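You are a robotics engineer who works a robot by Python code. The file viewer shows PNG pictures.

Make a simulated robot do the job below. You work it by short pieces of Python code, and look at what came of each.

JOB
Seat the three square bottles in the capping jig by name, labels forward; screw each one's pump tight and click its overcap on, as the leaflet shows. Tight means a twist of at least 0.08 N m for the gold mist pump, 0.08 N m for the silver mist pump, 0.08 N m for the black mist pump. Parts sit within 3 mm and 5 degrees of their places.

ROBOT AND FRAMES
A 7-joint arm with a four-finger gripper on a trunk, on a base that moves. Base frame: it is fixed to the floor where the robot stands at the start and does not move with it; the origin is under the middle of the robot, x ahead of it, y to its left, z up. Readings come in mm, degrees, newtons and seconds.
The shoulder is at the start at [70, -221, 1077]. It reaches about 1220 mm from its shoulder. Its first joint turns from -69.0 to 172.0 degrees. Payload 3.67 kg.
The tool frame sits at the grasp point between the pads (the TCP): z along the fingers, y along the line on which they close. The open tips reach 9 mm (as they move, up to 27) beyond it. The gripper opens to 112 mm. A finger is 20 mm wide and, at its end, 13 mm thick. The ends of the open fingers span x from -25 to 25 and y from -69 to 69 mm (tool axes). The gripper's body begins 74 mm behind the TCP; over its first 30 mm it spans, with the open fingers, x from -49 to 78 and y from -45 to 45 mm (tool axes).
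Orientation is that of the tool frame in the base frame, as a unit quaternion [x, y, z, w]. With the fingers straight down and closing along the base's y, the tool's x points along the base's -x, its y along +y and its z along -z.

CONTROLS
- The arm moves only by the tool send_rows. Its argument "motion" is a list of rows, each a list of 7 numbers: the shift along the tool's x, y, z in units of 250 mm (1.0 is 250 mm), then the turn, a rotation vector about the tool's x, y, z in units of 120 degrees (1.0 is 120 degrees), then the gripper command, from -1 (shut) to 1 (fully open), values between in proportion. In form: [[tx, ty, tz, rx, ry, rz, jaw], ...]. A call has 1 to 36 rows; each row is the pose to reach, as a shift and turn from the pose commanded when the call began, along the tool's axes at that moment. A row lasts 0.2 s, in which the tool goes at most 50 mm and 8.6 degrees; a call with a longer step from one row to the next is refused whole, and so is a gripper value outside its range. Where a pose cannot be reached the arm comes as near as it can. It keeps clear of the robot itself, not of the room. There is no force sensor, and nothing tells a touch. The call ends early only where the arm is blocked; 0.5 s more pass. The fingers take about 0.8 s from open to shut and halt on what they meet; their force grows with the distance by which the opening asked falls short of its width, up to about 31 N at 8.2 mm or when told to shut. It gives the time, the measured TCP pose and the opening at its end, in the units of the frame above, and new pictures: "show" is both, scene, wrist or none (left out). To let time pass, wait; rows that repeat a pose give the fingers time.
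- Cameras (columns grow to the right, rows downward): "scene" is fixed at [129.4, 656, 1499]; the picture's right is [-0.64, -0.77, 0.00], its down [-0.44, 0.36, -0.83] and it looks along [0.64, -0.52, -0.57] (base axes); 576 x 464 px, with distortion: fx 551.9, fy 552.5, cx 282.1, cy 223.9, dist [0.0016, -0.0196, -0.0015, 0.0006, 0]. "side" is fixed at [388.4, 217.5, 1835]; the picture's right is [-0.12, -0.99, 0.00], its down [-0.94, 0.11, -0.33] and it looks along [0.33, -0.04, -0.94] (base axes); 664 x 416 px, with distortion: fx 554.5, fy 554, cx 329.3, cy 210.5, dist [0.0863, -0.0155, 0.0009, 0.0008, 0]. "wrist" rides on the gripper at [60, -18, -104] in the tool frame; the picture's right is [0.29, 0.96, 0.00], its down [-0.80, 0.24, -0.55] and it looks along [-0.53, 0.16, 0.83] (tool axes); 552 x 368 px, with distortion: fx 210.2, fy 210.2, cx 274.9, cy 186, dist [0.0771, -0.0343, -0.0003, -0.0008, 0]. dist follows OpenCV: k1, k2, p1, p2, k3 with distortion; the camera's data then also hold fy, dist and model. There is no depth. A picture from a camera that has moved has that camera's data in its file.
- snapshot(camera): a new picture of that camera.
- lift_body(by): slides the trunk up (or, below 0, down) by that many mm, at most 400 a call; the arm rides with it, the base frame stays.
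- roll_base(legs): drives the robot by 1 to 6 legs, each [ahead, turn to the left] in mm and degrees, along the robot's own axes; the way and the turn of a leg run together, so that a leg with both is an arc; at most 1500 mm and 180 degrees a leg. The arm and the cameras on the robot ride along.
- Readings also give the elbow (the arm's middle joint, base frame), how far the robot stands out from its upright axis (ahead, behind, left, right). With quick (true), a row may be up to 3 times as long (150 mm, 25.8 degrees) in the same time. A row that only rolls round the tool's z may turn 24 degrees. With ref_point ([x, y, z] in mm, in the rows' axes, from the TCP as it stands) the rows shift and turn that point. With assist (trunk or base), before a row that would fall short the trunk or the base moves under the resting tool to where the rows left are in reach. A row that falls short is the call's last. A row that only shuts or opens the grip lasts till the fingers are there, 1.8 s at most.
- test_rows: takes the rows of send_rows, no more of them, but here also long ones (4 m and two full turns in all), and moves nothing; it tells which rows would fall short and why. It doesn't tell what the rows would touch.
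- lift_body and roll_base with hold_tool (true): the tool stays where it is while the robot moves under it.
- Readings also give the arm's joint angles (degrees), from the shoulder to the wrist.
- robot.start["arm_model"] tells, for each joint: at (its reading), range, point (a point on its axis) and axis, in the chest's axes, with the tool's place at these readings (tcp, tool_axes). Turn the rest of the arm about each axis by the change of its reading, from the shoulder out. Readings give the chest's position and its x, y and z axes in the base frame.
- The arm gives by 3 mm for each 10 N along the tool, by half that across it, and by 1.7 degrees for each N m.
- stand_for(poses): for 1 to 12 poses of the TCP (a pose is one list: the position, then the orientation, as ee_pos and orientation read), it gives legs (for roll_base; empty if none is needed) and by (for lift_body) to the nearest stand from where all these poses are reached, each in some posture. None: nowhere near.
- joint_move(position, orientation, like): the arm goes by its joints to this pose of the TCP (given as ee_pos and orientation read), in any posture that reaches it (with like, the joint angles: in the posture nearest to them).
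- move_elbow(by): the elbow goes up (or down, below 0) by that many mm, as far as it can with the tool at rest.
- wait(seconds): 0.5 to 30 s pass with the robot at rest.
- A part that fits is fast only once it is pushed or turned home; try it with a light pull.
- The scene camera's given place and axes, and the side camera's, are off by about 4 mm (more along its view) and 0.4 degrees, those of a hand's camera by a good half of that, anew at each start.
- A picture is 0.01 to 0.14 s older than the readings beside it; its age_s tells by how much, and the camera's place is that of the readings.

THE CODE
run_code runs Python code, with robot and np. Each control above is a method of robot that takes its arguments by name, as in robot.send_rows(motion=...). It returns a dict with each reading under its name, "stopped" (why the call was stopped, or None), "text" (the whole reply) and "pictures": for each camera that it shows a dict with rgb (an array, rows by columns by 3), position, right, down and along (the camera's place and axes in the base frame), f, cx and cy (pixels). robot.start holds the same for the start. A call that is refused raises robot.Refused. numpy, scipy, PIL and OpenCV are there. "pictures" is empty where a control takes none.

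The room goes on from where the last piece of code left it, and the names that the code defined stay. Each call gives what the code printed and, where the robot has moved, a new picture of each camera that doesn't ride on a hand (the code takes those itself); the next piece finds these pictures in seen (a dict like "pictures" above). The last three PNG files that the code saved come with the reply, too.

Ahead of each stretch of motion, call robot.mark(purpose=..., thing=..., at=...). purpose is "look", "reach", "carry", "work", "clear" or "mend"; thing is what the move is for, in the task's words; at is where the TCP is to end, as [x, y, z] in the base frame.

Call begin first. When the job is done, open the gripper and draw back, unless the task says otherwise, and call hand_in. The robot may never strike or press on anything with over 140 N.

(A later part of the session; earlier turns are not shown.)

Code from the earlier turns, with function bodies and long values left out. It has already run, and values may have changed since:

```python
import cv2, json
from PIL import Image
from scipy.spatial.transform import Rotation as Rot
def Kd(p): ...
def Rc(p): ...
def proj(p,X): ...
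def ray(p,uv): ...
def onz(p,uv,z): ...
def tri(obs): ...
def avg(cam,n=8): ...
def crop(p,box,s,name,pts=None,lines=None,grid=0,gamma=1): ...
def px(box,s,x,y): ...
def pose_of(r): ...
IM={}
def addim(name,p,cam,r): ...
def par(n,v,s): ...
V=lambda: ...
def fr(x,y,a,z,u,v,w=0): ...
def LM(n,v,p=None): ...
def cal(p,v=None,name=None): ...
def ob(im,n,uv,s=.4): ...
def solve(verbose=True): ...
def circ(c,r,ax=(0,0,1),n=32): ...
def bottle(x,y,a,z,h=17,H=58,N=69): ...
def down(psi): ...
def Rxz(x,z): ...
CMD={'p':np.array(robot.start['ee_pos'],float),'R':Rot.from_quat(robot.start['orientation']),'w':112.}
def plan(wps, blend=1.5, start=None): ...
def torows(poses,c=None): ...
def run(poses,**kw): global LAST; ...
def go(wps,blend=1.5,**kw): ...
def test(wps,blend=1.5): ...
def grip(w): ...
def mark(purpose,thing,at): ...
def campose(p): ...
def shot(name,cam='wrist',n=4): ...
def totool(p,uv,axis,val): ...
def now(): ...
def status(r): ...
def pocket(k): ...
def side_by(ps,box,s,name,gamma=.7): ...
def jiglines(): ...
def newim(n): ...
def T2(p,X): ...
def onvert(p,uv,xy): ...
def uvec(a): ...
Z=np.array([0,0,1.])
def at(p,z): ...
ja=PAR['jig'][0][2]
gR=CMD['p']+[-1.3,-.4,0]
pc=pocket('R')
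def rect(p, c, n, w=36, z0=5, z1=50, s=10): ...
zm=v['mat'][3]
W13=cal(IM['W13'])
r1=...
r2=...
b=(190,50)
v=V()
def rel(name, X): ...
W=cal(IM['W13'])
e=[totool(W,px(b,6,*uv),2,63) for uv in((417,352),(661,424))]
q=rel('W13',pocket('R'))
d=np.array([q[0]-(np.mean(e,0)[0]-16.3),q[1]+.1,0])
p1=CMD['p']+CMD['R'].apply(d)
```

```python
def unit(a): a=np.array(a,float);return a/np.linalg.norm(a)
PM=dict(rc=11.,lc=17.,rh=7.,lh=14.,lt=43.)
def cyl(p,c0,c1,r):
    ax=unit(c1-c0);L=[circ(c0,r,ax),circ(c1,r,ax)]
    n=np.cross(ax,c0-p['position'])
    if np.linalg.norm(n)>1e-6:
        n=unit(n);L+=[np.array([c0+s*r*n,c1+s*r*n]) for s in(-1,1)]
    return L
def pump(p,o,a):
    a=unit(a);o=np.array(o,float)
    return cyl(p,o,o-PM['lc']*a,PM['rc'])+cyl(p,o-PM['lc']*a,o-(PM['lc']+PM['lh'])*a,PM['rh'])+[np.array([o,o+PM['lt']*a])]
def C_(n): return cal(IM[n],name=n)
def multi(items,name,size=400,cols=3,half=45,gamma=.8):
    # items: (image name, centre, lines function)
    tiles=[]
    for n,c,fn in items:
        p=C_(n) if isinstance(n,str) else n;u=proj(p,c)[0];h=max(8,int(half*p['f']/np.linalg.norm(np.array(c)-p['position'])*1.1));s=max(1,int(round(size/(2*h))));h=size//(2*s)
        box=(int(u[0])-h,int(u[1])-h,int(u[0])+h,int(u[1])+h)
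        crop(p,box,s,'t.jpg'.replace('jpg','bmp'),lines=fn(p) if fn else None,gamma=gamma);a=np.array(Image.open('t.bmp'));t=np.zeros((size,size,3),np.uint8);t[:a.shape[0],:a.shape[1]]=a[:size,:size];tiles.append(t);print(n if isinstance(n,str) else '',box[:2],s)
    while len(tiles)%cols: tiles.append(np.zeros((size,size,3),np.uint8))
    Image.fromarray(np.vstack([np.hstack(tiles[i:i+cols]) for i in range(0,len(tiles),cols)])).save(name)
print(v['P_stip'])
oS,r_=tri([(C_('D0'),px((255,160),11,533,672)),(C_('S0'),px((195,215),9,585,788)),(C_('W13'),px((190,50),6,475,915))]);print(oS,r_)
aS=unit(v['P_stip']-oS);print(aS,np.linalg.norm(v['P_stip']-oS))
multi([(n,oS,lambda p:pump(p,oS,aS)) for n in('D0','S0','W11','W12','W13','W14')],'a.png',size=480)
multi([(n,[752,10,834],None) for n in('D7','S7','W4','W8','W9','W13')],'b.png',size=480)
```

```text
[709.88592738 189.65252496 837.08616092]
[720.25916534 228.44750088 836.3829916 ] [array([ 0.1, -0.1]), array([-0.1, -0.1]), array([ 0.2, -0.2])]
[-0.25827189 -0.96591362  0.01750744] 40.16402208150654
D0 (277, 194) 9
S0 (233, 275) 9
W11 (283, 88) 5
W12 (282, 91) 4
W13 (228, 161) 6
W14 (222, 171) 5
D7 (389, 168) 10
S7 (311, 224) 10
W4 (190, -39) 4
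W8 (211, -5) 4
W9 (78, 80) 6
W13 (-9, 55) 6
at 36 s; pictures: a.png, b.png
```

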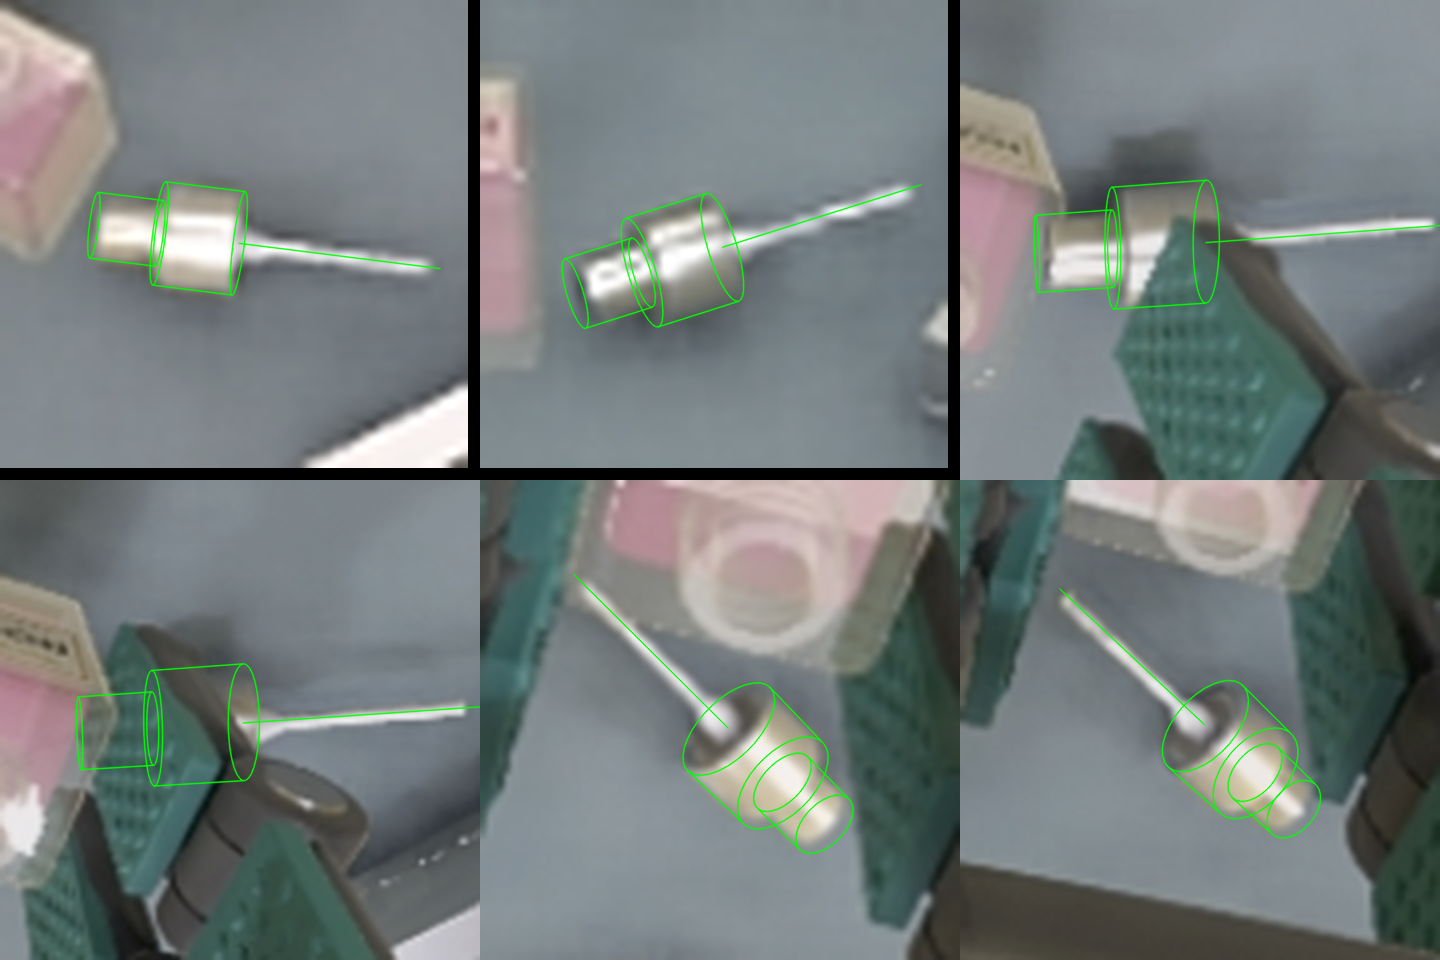

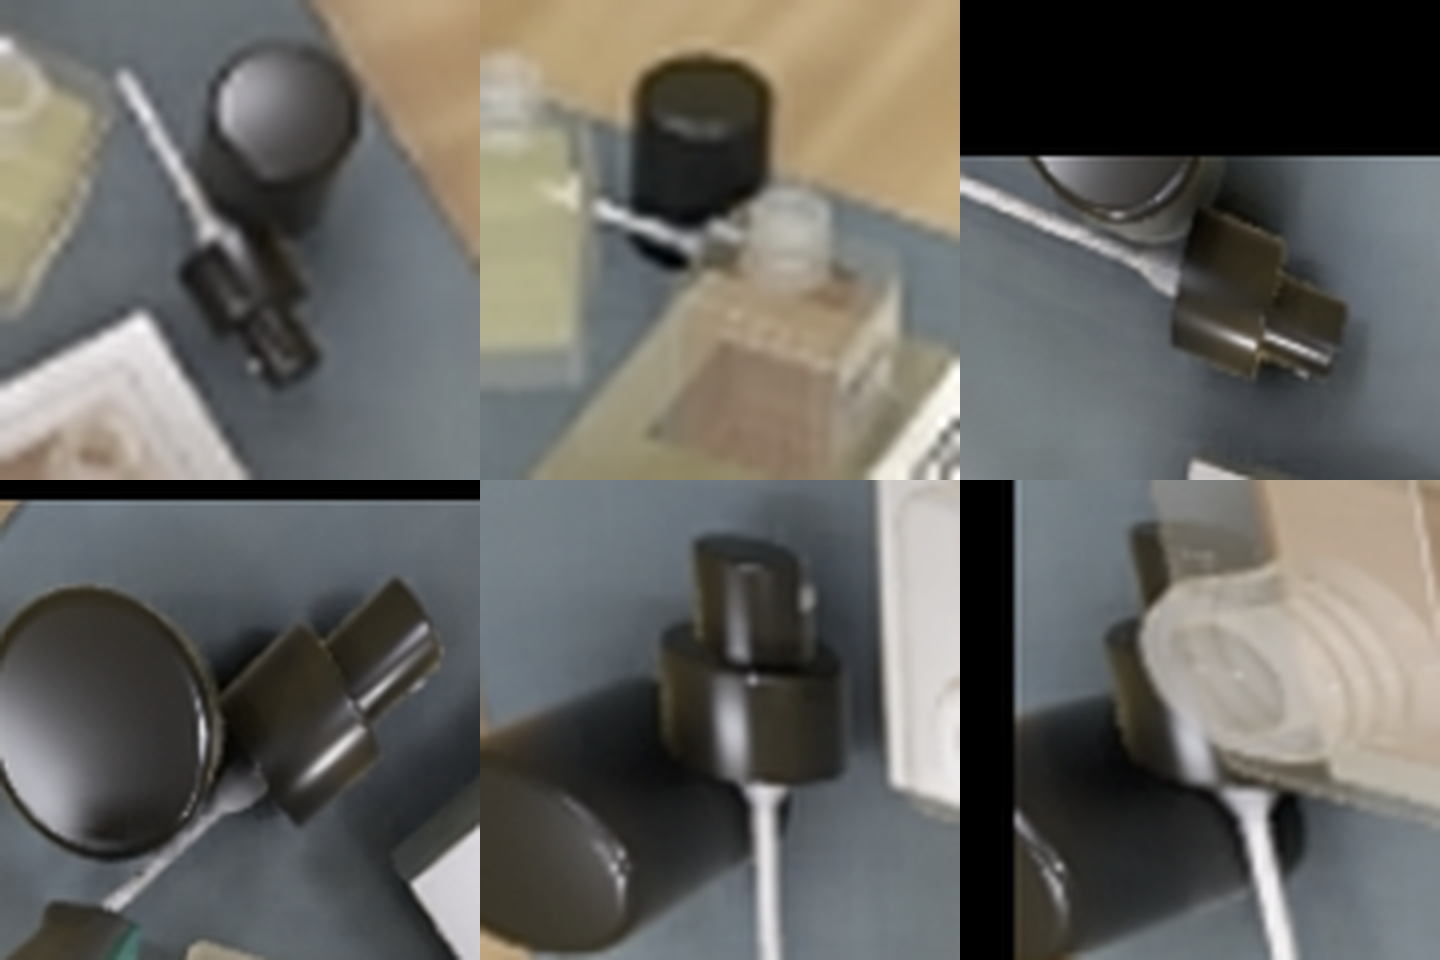

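```python
PM.update(rc=10.9,lc=16.5,lh=13.5,lt=41.);ZM=825.3
for n in('W8','W12','W14','W10'):
    pass
newim('W8')
for k,uv in {'j_fr':(655,301),'cB':(346,141),'C_fl':(897,506)}.items(): ob('W8',k,px((150,20),4,*uv),.5)
solve(False);v=V();print(v['jig'],v['P_cB'],v['n_W8'])
tB,r_=tri([(C_('D7'),px((389,168),10,121,70)),(C_('W4'),px((0,0),2,372,11)),(C_('W9'),px((0,0),2,253,331)),(C_('W13'),px((0,0),2,96,293))]);print(tB,r_)
oB,r_=tri([(C_('D7'),px((389,168),10,224,240)),(C_('W4'),px((190,-39),4,1190-960,280)),(C_('W8'),px((211,-5),4,256,762-480))]);print(oB,r_)
aB=unit(tB-oB);print(aB,np.linalg.norm(tB-oB))
cap=lambda p,c,r=14.3,h=35:cyl(p,np.array(c),np.array(c)-h*Z,r)
multi([(n,oB,lambda p:pump(p,oB,aB)+cap(p,v['P_cB'])) for n in('D7','W4','W8','W9')]+[(n,v['P_gcol'],lambda p:pump(p,v['P_gcol'],Z)) for n in('W7','W1')],'a.png',size=480)
def J(X): d=np.array(X)-pocket('L');return np.round([d@uvec(v['jig'][2]),d@uvec(v['jig'][2]+90),X[2]],1)
print('jig frame (back,left,z): oB',J(oB),'tB',J(tB),'capB',J(v['P_cB']),'gold',J(v['P_gcol']),J(v['P_gtip']),'silver',J(oS))
```

```text
resid S0 j_fr [-0.7 -1. ]
  resid W1 nC [-1.  -0.4]
  resid W2 nC [1.1 0.5]
rms 0.7631629751011135
[670.97503717 118.24258733  20.71588402 851.15042622] [768.73624776   3.37876948 859.68636059] [ 0.39257809  0.19540119 -0.29319725 -0.00571096 -0.0200438   0.03366571]
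[790.03730802  29.38988771 837.54584812] [array([0. , 0.1]), array([-0.6, -0.3]), array([0.4, 0.2]), array([-0.5, -0.4])]
[751.7082185   15.34402365 838.25052047] [array([0.3, 0.3]), array([-1.5, -1.1]), array([1. , 0.2])]
[ 0.93880085  0.34402772 -0.01725966] 40.82771073532153
D7 (387, 167) 10
W4 (185, -31) 4
W8 (195, -15) 3
W9 (74, 77) 5
W7 (344, 109) 4
W1 (470, -25) 6
jig frame (back,left,z): oB [  39.1 -124.8  838.3] tB [  79.9 -125.2  837.5] capB [  50.8 -142.   859.7] gold [ 46.7  33.8 853.8] [ 46.6  33.9 896. ] silver [ 85.1  85.6 836.4]
at 36 s; pictures: a.png
```

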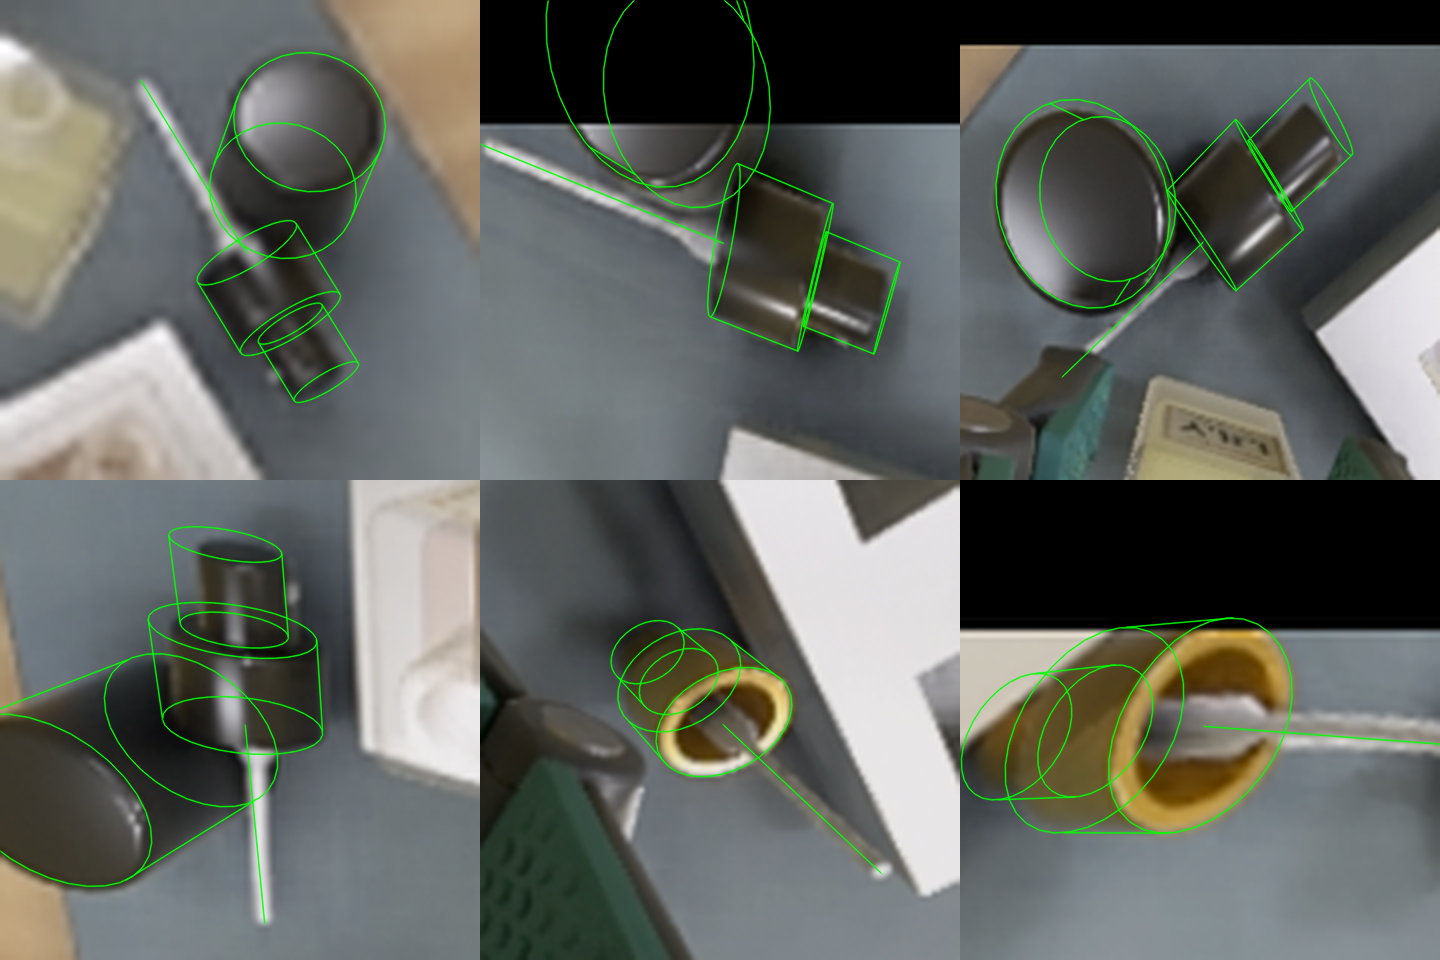

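```python
ja=v['jig'][2]
def tilt(az,t,camdown=True):
    # tool z leans by t from straight down toward heading az
    z=uvec(az)*np.sin(np.radians(t))-Z*np.cos(np.radians(t));x=-(uvec(az)*np.cos(np.radians(t))+Z*np.sin(np.radians(t)))
    return Rxz(x if camdown else -x,z)
def place(R,tp,X): return np.array(X,float)-R.apply(tp)   # TCP such that tool point tp lies at X
psiS=np.degrees(np.arctan2(aS[1],aS[0]))%360;print(psiS)
rimT=np.array([24.5,0,18])
gS=place(down(psiS),rimT,at(oS,836.3));print(gS)
ZN=900.
def seq(az,k,R0,g):
    Rh=tilt(az,90)
    return [(at(CMD['p'],940),None,None),(at(g,940),R0,None),(g,None,None),(at(g,920),None,None),(place(Rh,rimT,at(pocket(k),ZN+60)),Rh,None),(place(Rh,rimT,at(pocket(k),ZN-6)),Rh,None)]
for az in(25,40,55): test(seq(az,'L',down(psiS),gS))
```

```text
255.03010496270522
[726.58779666 252.11601215 854.3       ]
27 rows
would fall short: row 23, 24, 25, 26, 27, 28 (row 23: joint 5 at its end (1 is at the shoulder); short by 14.0 mm and 9.0 degrees; another posture of the arm reaches the last pose; with assist the robot looks for a place from which the rows are in reach)
27 rows
every row is in reach
26 rows
every row is in reach
at 36 s; pictures: scene, side
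```

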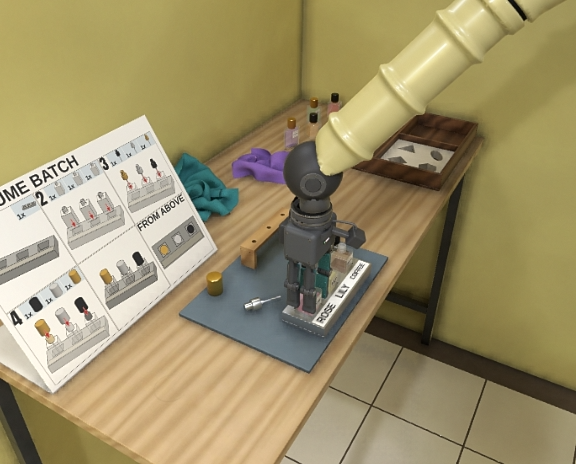

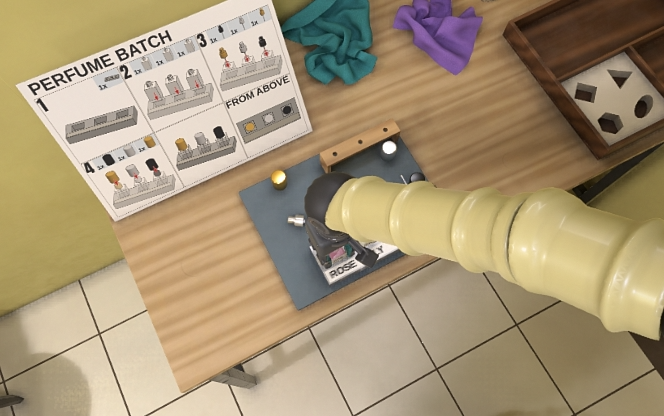

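```python
mark('clear','ROSE bottle',at(CMD['p'],938))
go([(at(CMD['p'],892.8),None,45,5)],blend=1)
mark('reach','silver mist pump',gS)
go([(at(CMD['p'],938),None,None,25),(at(gS,932),down(250),36),(at(gS,878),down(psiS),None,25)])
shot('W15');shot('S15','scene')
crop(C_('W15'),(170,20,400,220),5,'a.png',lines=pump(C_('W15'),oS,aS))
crop(IM['W15'],(0,0,552,368),2,'b.png')
crop(IM['S15'],(270,230,380,330),10,'c.png')
```

```text
t 36.5 pos [648.2 178.3 891.1] ee [648.5, 178.3, 891.3] err [ 0.2 -0.2 -1.7] rot err(base) [ 0.02 -0.19  0.02] grip 44.8 J [141.0, -14.3, 34.4, 99.3, -17.3, -41.9, 27.5] stopped None
t 39.4 pos [728.5 252.7 877. ] ee [728.3, 251.3, 877.6] err [ 1.9  0.6 -1. ] rot err(base) [-0.33 -0.23 -0.08] grip 36.0 J [126.1, -12.8, 42.8, 80.4, -34.0, -54.9, -17.1] stopped None
at 39 s; pictures: scene, side, a.png, b.png, c.png
```

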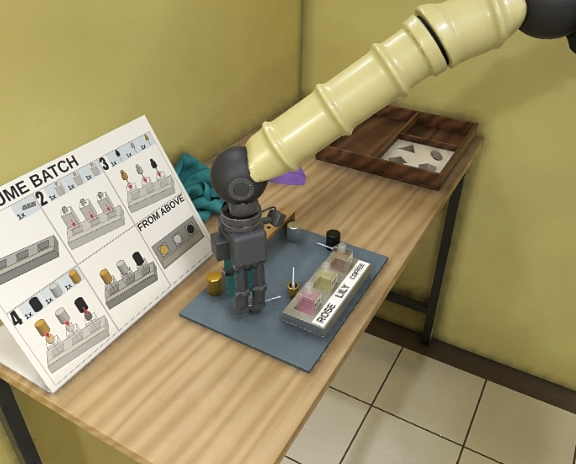

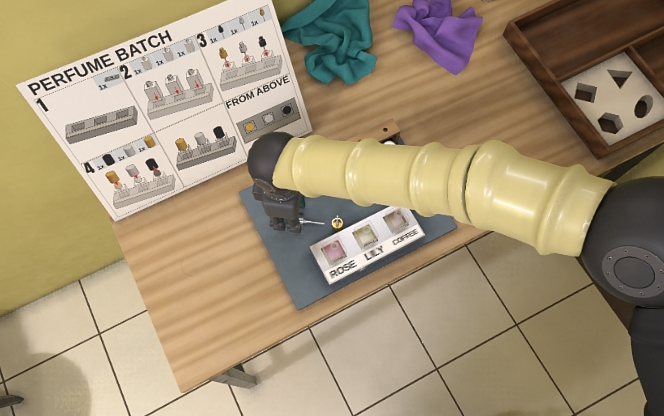

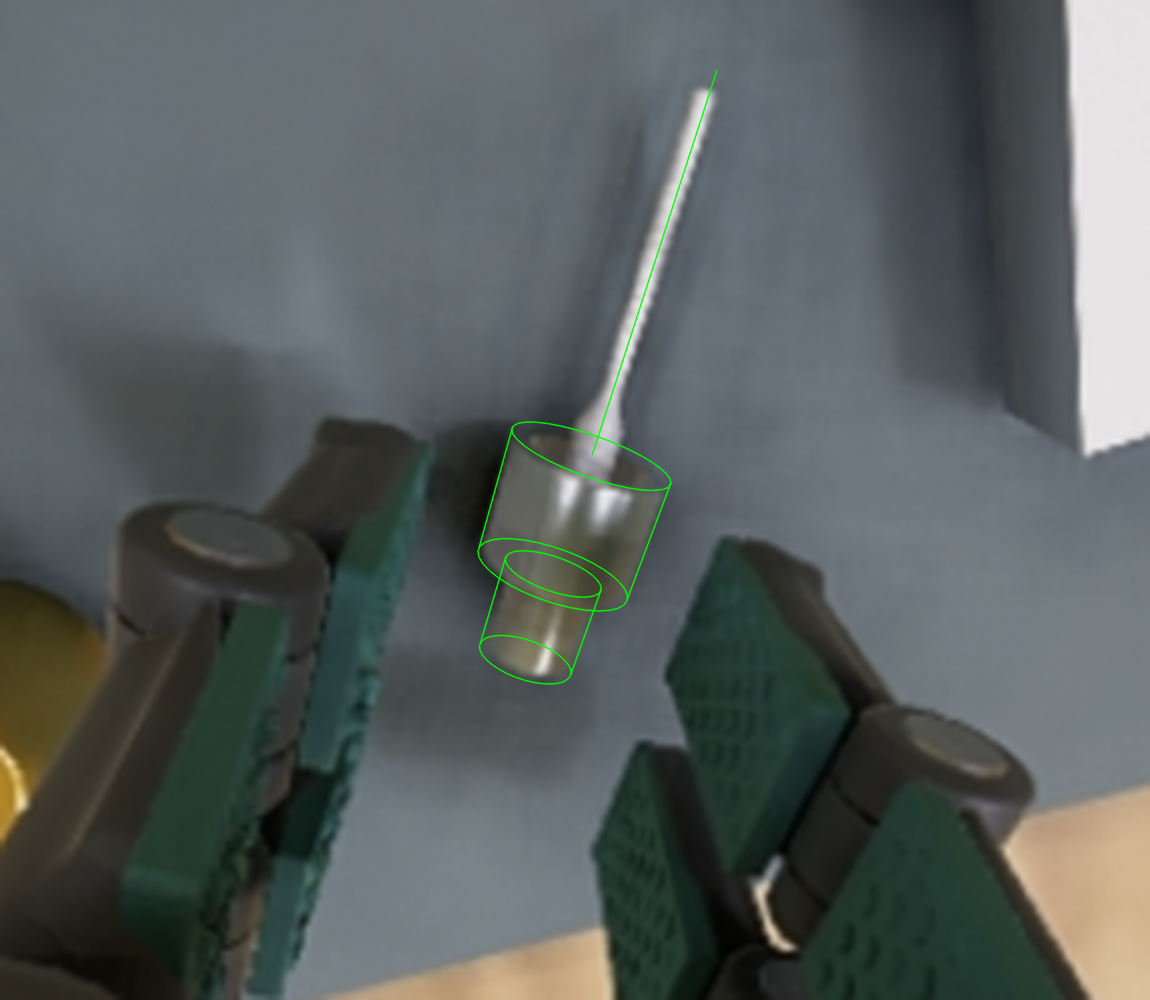

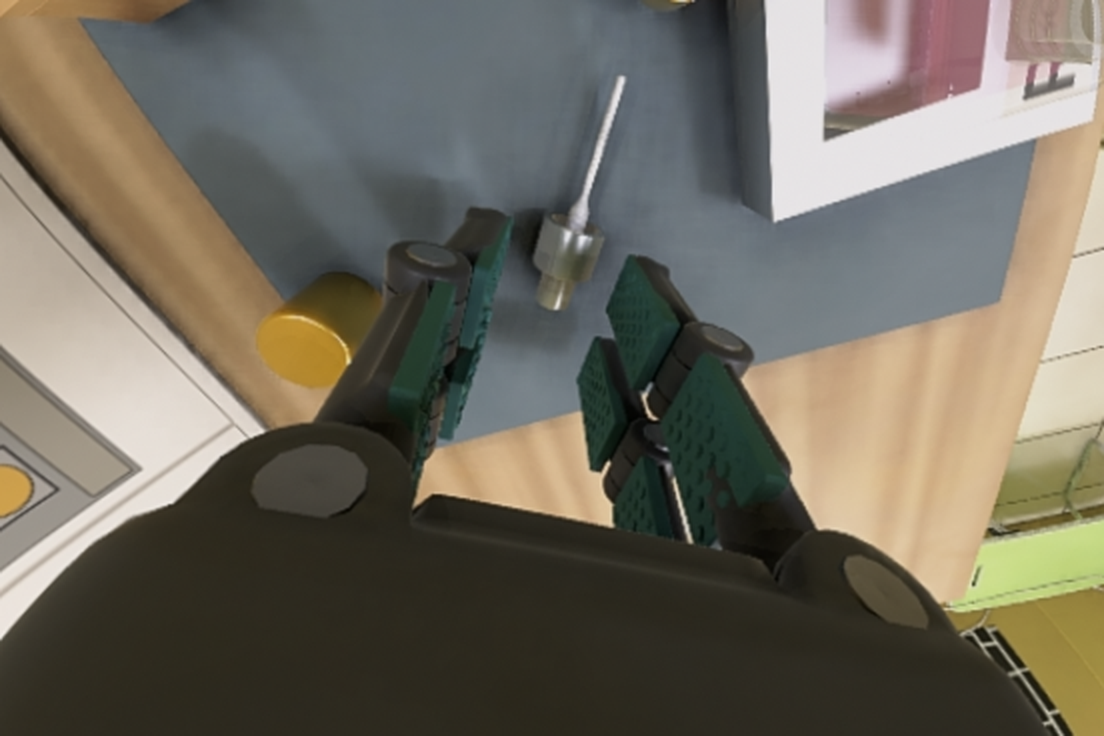

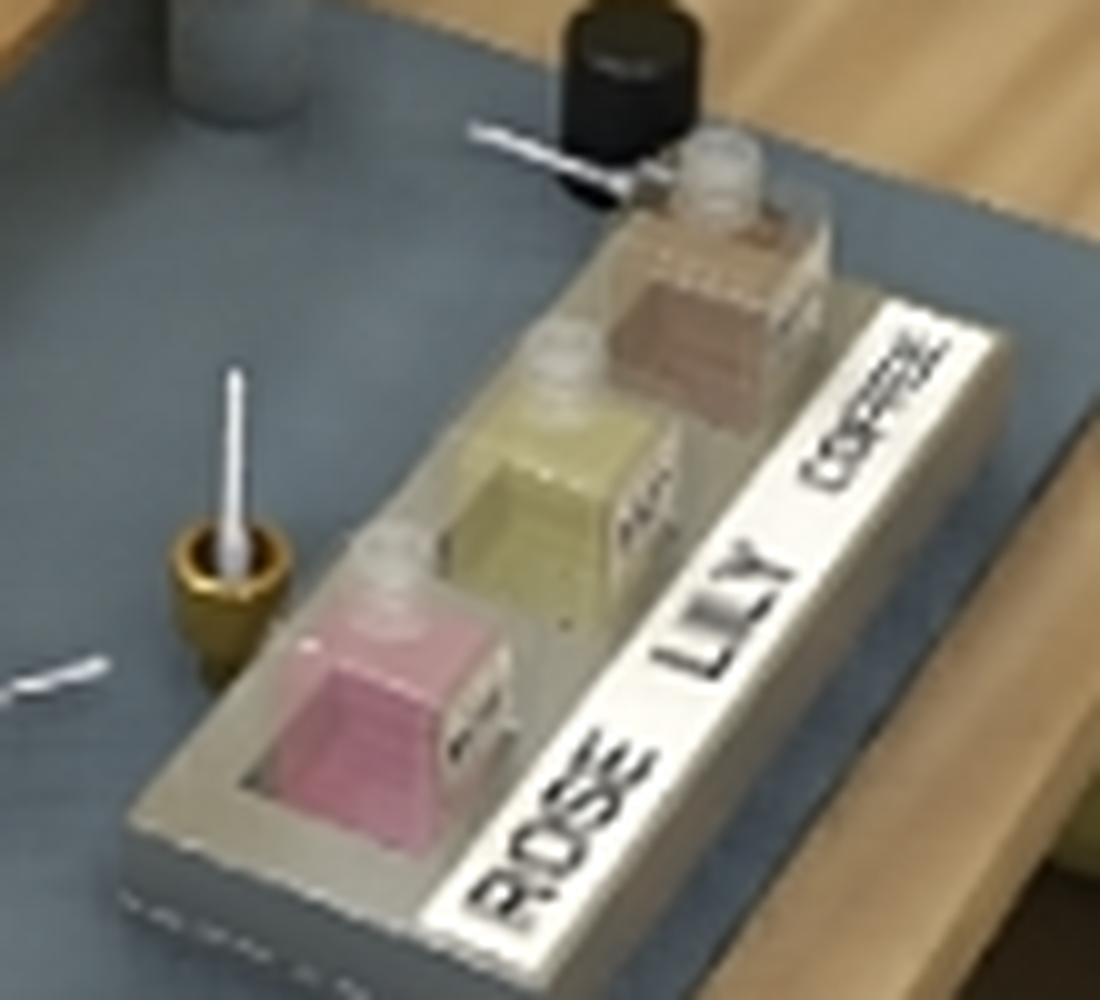

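```python
CMD['p']=CMD['p']+[.9,.1,-.5]
for k,uv in {'R':(391,540),'L':(563,338),'C':(722,148)}.items(): print(k,onvert(C_('S15'),px((270,230),10,*uv),pocket(k)),pocket(k))
W=C_('W15')
tip=T2(W,onz(W,px((170,20),5,705,95),836.5));rim=T2(W,onz(W,px((170,20),5,594,458),836.3));print(tip,rim)
print('jig foot',onvert(W,px((170,20),5,1008,410),LM('j_fl',v)),'top',onvert(W,px((170,20),5,1087,460),LM('j_fl',v)))
d=CMD['R'].apply([rim[0]-24.5,rim[1],0]);print(d)
g=at(CMD['p']+d,854.8)
go([(at(g,868),None,33,10),(g,None,None,7)])
shot('W16')
grip(12)
shot('W17')
side_by([IM['W16'],IM['W17']],(220,20,360,200),5,'a.png',gamma=.8)
```

```text
R [647.7212054  178.87469138 900.4726363 ] [647.95166686 179.1211218  851.15042622]
L [670.75089179 118.020233   898.895867  ] [670.97503717 118.24258733 851.15042622]
C [693.44879066  56.8533216  898.92207075] [693.99840748  57.36405286 851.15042622]
[64.1663942   1.47894782 40.81890301] [25.15167042  2.2312329  40.84058215]
jig foot [664.93108659 223.37488353 828.4408466 ] top [665.08577899 223.69899384 853.01473883]
[-2.32384257 -0.05320075  0.        ]
t 40.8 pos [724.6 250.5 854.6] ee [725.2, 251.4, 854.1] err [-0.5 -1.6 -0.2] rot err(base) [-0.33 -0.26 -0.04] grip 33.2 J [124.7, -13.0, 42.5, 81.0, -35.5, -53.4, -16.0] stopped None
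t 41.4 pos [724.9 250.5 854.4] ee [725.7, 251.6, 853.8] err [-0.3 -1.7 -0.4] rot err(base) [-0.32 -0.23 -0.04] grip 20.3 J [124.6, -13.0, 42.5, 80.9, -35.5, -53.4, -16.1] stopped None
at 41 s; pictures: scene, side, a.png
```

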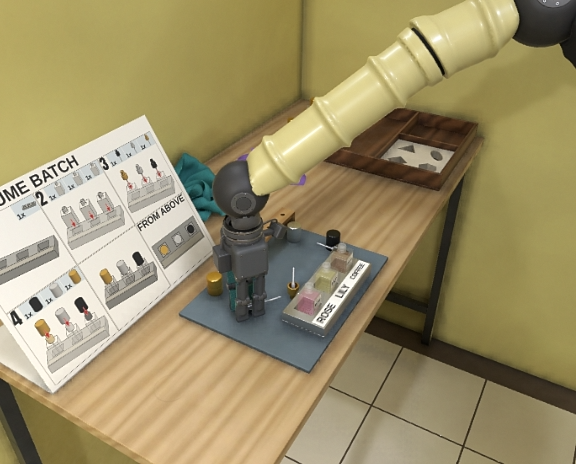

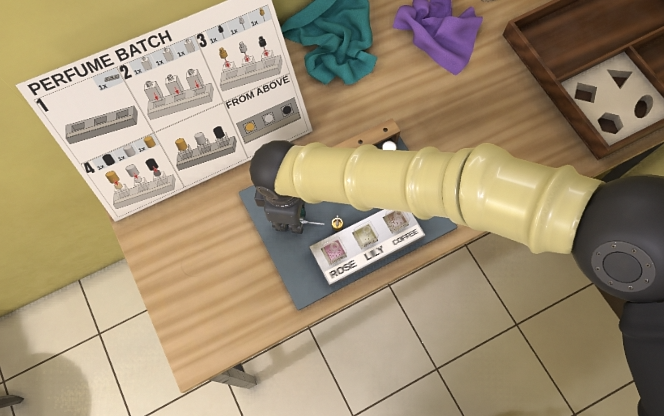

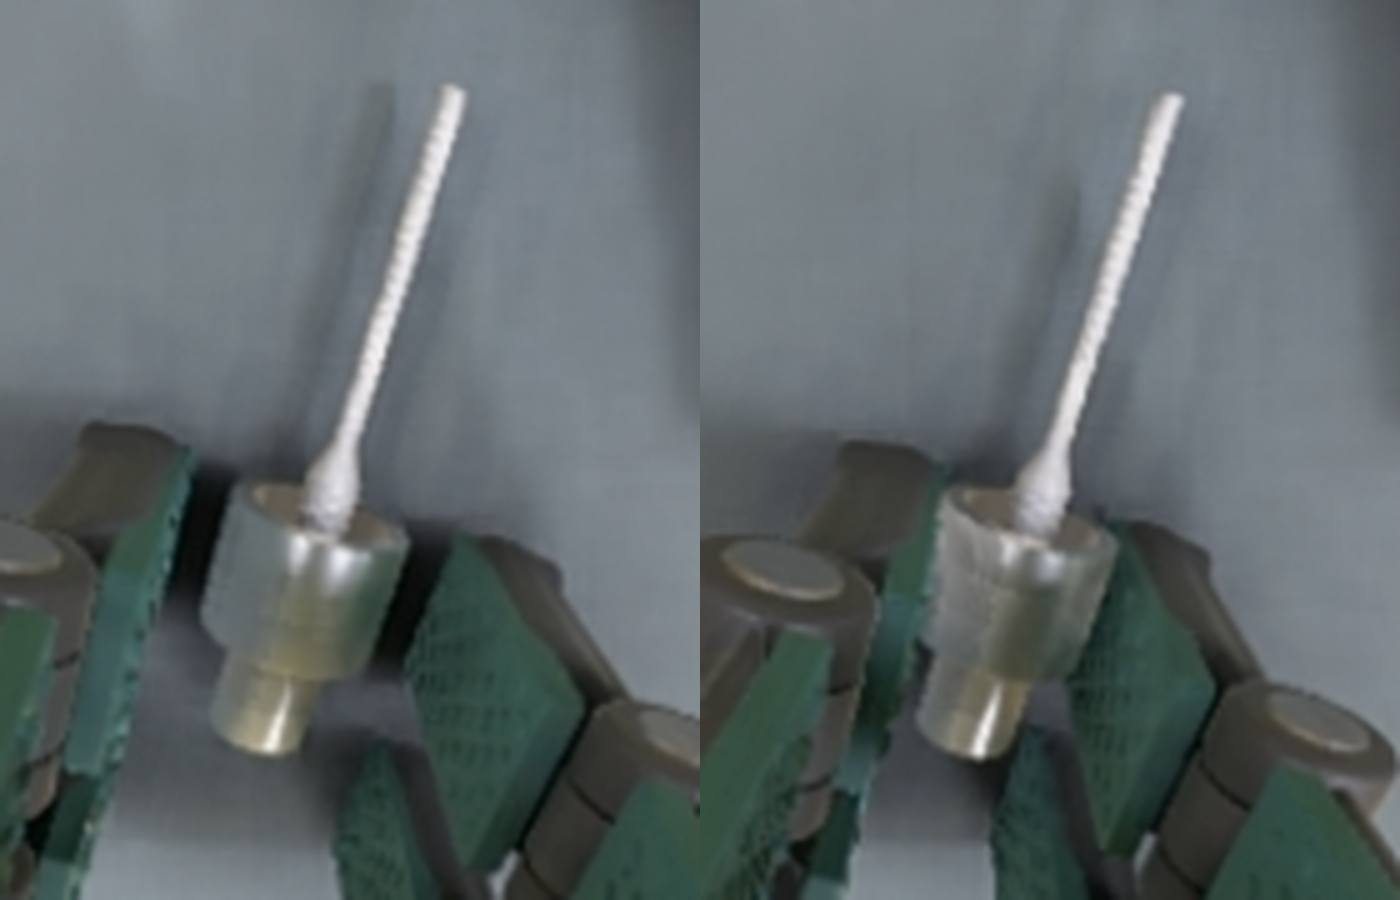

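```python
ZN=899.5
def zt(w): return 27-(55-np.sqrt(55**2-min(abs((w-30)/2),45)**2))
def boxpts(xs,ys,zs): return np.array([[x,y,z] for x in xs for y in ys for z in zs],float)
def toolpts(w,held=None):
    t=zt(w);h=w/2;D={}
    xs=[-25,-15,-5,5,15,25]
    D['finger']=np.vstack([boxpts(xs,[s*h,s*(h+th/2),s*(h+th)],[t-dz]) for s in(-1,1) for dz,th in((0,13),(8,13),(16,13.5),(25,14.5),(35,16),(50,20))])
    D['prox']=np.vstack([boxpts([-25,0,25],[s*(h+20+(42-h-20)*f)],[t-50+(-74-t+50)*f]) for s in(-1,1) for f in(.33,.66)])
    D['body']=boxpts([-49,-25,0,20,38],np.linspace(-45,45,7),np.linspace(-74,-170,6))
    sph=np.array([unit(q) for q in boxpts([-1,0,1],[-1,0,1],[-1,0,1]) if np.any(q)])
    D['cam']=np.array([64,-20,-112])+21*sph;D['wrist']=np.array([0,0,-222])+58*sph
    if held is not None: D['held']=held
    return D
def sdbox(P,c,a,h):
    q=np.abs(Rot.from_euler('z',a,degrees=True).inv().apply(P-c))-h
    return np.linalg.norm(np.maximum(q,0),axis=1)+np.minimum(q.max(1),0)
def sdcyl(P,c,r,z0,z1):
    q=np.c_[np.linalg.norm(P[:,:2]-c[:2],axis=1)-r,np.abs(P[:,2]-(z0+z1)/2)-(z1-z0)/2]
    return np.linalg.norm(np.maximum(q,0),axis=1)+np.minimum(q.max(1),0)
def JF(b,l,z): return at(pocket('L')+b*uvec(ja)+l*uvec(ja+90),z)
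OB={'table':lambda P:sdbox(P,JF(200,0,ZM-20),ja,[320,600,20]),'jig':lambda P:sdbox(P,JF(-9.1,0,838),ja,[40,100,13.2]),
'rack':lambda P:sdbox(P,at(v['P_h2'],848),ja,[16.5,81,23]),'leaflet':lambda P:sdbox(P,JF(370,190,900),ja,[105,240,100]),
'goldp':lambda P:np.minimum(sdcyl(P,v['P_gcol'],11,ZM,855),sdcyl(P,v['P_gcol'],2,ZM,897))}
for k in 'RLC':
    OB['bot'+k]=lambda P,k=k:np.minimum(sdbox(P,at(pocket(k),860),ja,[17.5,17.5,25.5]),sdcyl(P,pocket(k),7.5,860,ZN))
for k in 'GSB': OB['cap'+k]=lambda P,k=k:sdcyl(P,v['P_c'+k],14.3,ZM,861)
def clear(wps,held=None,blend=1.5,lim=15,start=None):
    ps=plan(wps,blend,start);out={}
    for i,(p,R,w) in enumerate(ps):
        for n,T_ in toolpts(w,held).items():
            P=p+R.apply(T_)
            for k,f in OB.items():
                d=f(P).min()
                if d<lim and d<out.get((n,k),(99,))[0]: out[(n,k)]=(round(float(d),1),i+1)
    print(len(ps),'rows; near:',out)
def heldpump(rim,a=np.array([1.,0,0])):
    return np.vstack([rim+np.outer(np.linspace(0,41,8),a),circ(rim,11,a,8),circ(rim-16.5*a,11,a,8),circ(rim-30*a,7,a,8)])
W=C_('W17')
tipT=totool(W,px((220,20),5,1172-700,98),2,18);rimT=totool(W,px((220,20),5,1033-700,520),2,18);print(tipT,rimT)
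rimT=np.array([24.5,0,18.])
Rh=tilt(55,90);hov=place(Rh,rimT,at(pocket('L'),ZN+48))
wp=[(at(CMD['p'],905),None,None,25),([705,205,975],tilt(68,35),None),(hov+[0,0,14],tilt(57,80),None),(hov,Rh,None,12)]
clear(wp,heldpump(rimT));test(wp)
```

```text
[63.26012981  0.10703669 18.        ] [23.55304747  0.16820447 18.        ]
15 rows; near: {('finger', 'table'): (11.6, 1), ('held', 'table'): (8.8, 1), ('held', 'goldp'): (9.7, 5), ('held', 'botL'): (7.0, 15)}
15 rows
every row is in reach
at 41 s; pictures: scene, side
```

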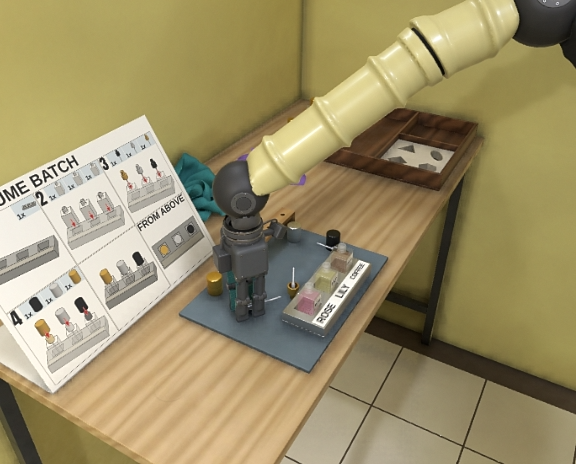

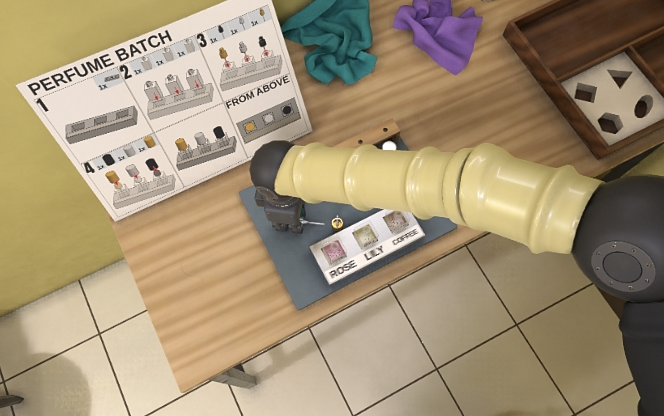

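```python
rimT=np.array([23.6,0,18.]);hov=place(Rh,rimT,at(pocket('L'),ZN+47))
wp=[(at(CMD['p'],925),None,None,30),([705,205,985],tilt(68,35),None),(hov+[0,0,16],tilt(57,80),None),(hov,Rh,None,12)]
clear(wp,heldpump(rimT))
mark('carry','silver mist pump',place(Rh,rimT,at(pocket('L'),ZN-5)))
go(wp)
shot('W18');shot('S18','scene');shot('D18','side')
crop(IM['W18'],(0,0,552,368),2,'a.png')
crop(IM['W18'],(260,0,380,150),7,'b.png')
crop(IM['S18'],(295,220,365,295),12,'c.png')
```

```text
16 rows; near: {('finger', 'table'): (12.6, 1), ('held', 'table'): (9.8, 1), ('held', 'goldp'): (13.1, 1), ('held', 'botL'): (6.0, 16)}
t 45.6 pos [660.8 105.3 970.1] ee [660.7, 103.8, 970.7] err [ 0.1  1.8 -0. ] rot err(base) [0.01 0.07 0.31] grip 20.3 J [126.2, 19.1, 33.4, 129.0, -43.2, 59.3, -22.9] stopped None
at 46 s; pictures: scene, side, a.png, b.png, c.png
```

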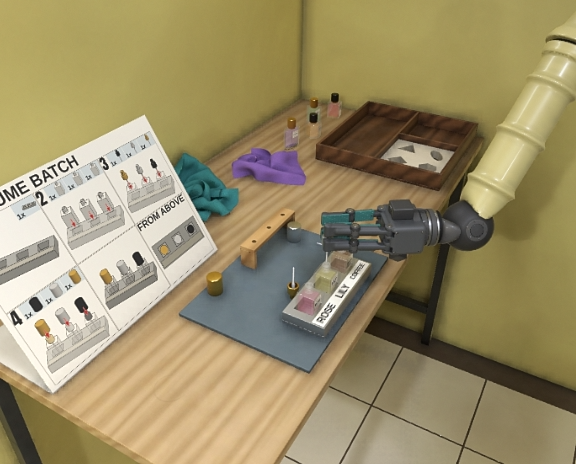

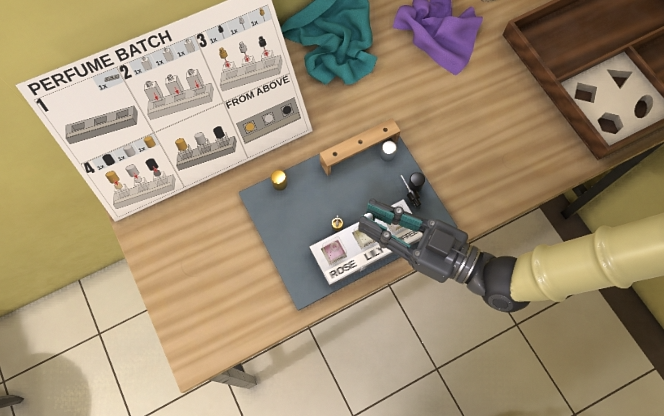

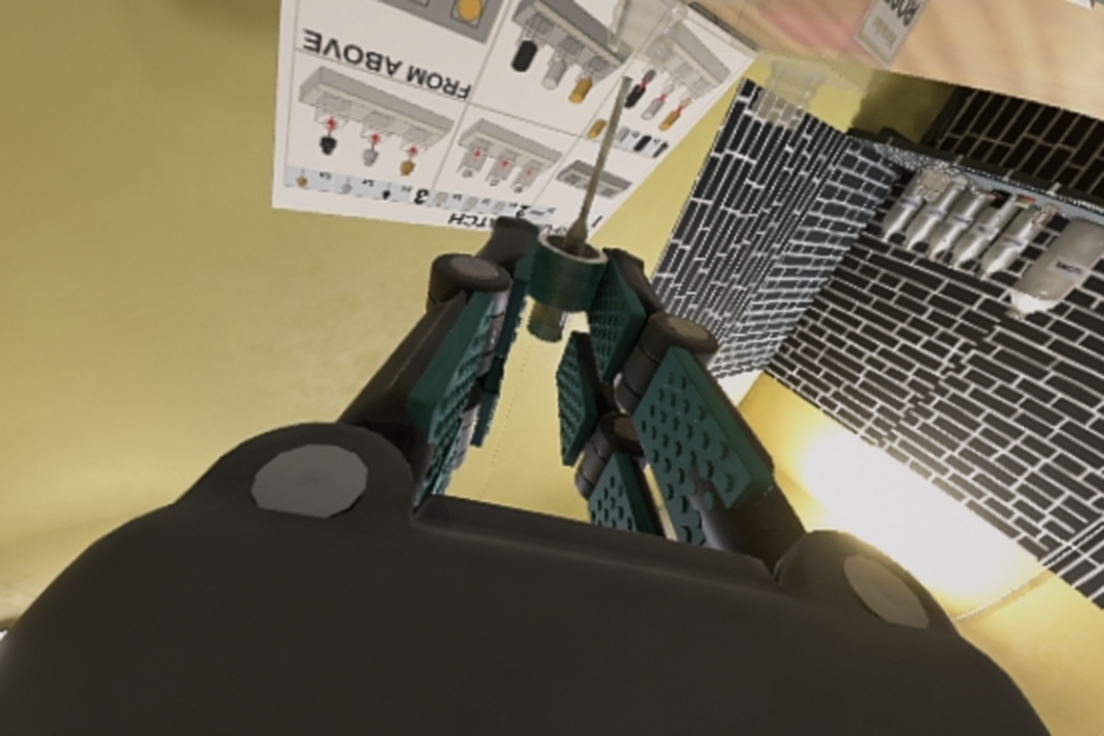

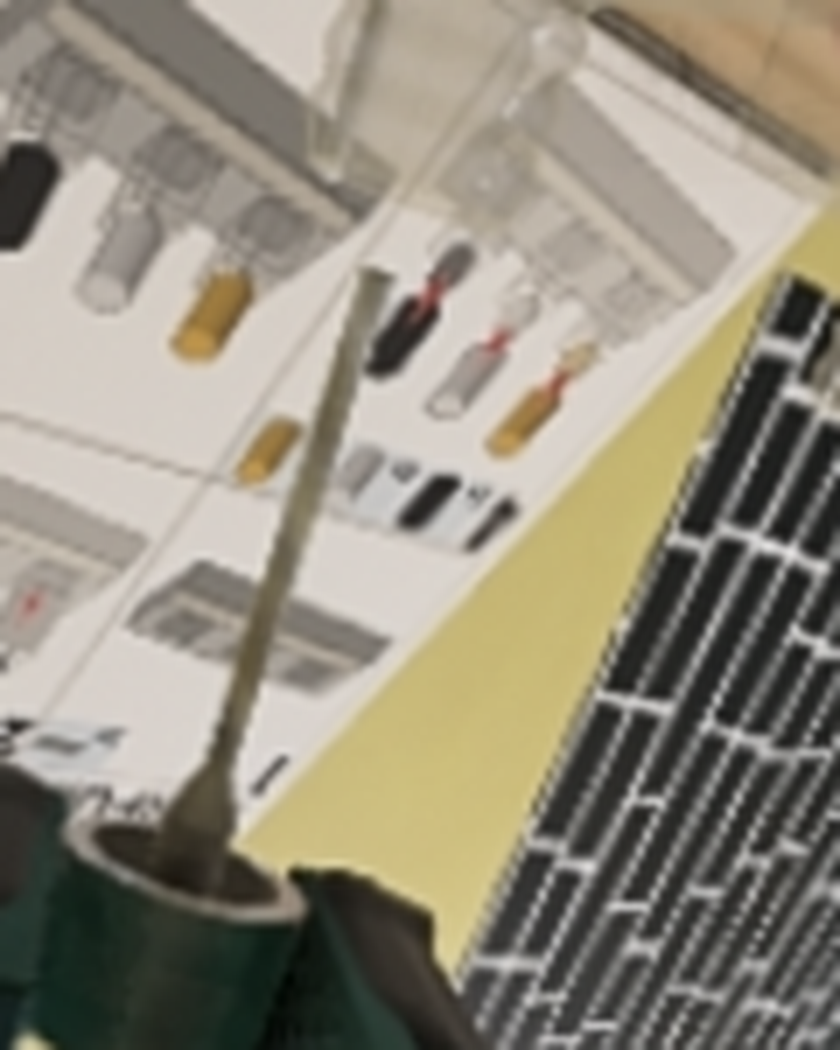

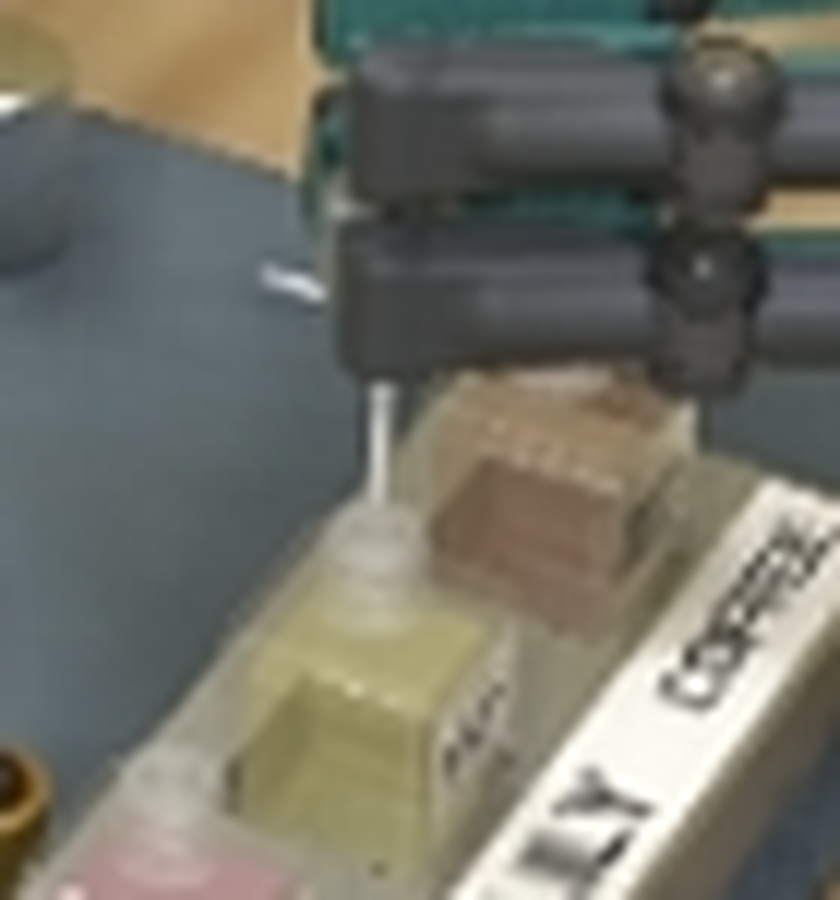

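```python
W=C_('W18')
def heldlines(p,rim,a=(1,0,0),W=None): 
    W=W or p;return pump(p,W['tp']+W['tR'].apply(rim),W['tR'].apply(a))
def necklines(p,W,rim,gap):
    c=W['tp']+W['tR'].apply(rim+np.array([gap,0,0]));return cyl(p,c,c-14*Z,7.3)
crop(W,(290,0,360,70),13,'a.png',lines=heldlines(W,rimT)+necklines(W,W,rimT,47),gamma=1.6)
crop(W,(290,0,360,70),13,'b.png',gamma=1.6)
fl=lambda W,w:[W['tp']+W['tR'].apply([[-25,s*w/2,27],[-25,s*(w/2+13),27],[-25,s*(w/2+13),-18],[-25,s*w/2,-18],[-25,s*w/2,27]]) for s in(-1,1)]
crop(C_('D18'),(350,190,440,265),12,'c.png',lines=fl(W,21),gamma=.7)
```

```text
at 46 s; pictures: a.png, b.png, c.png
```

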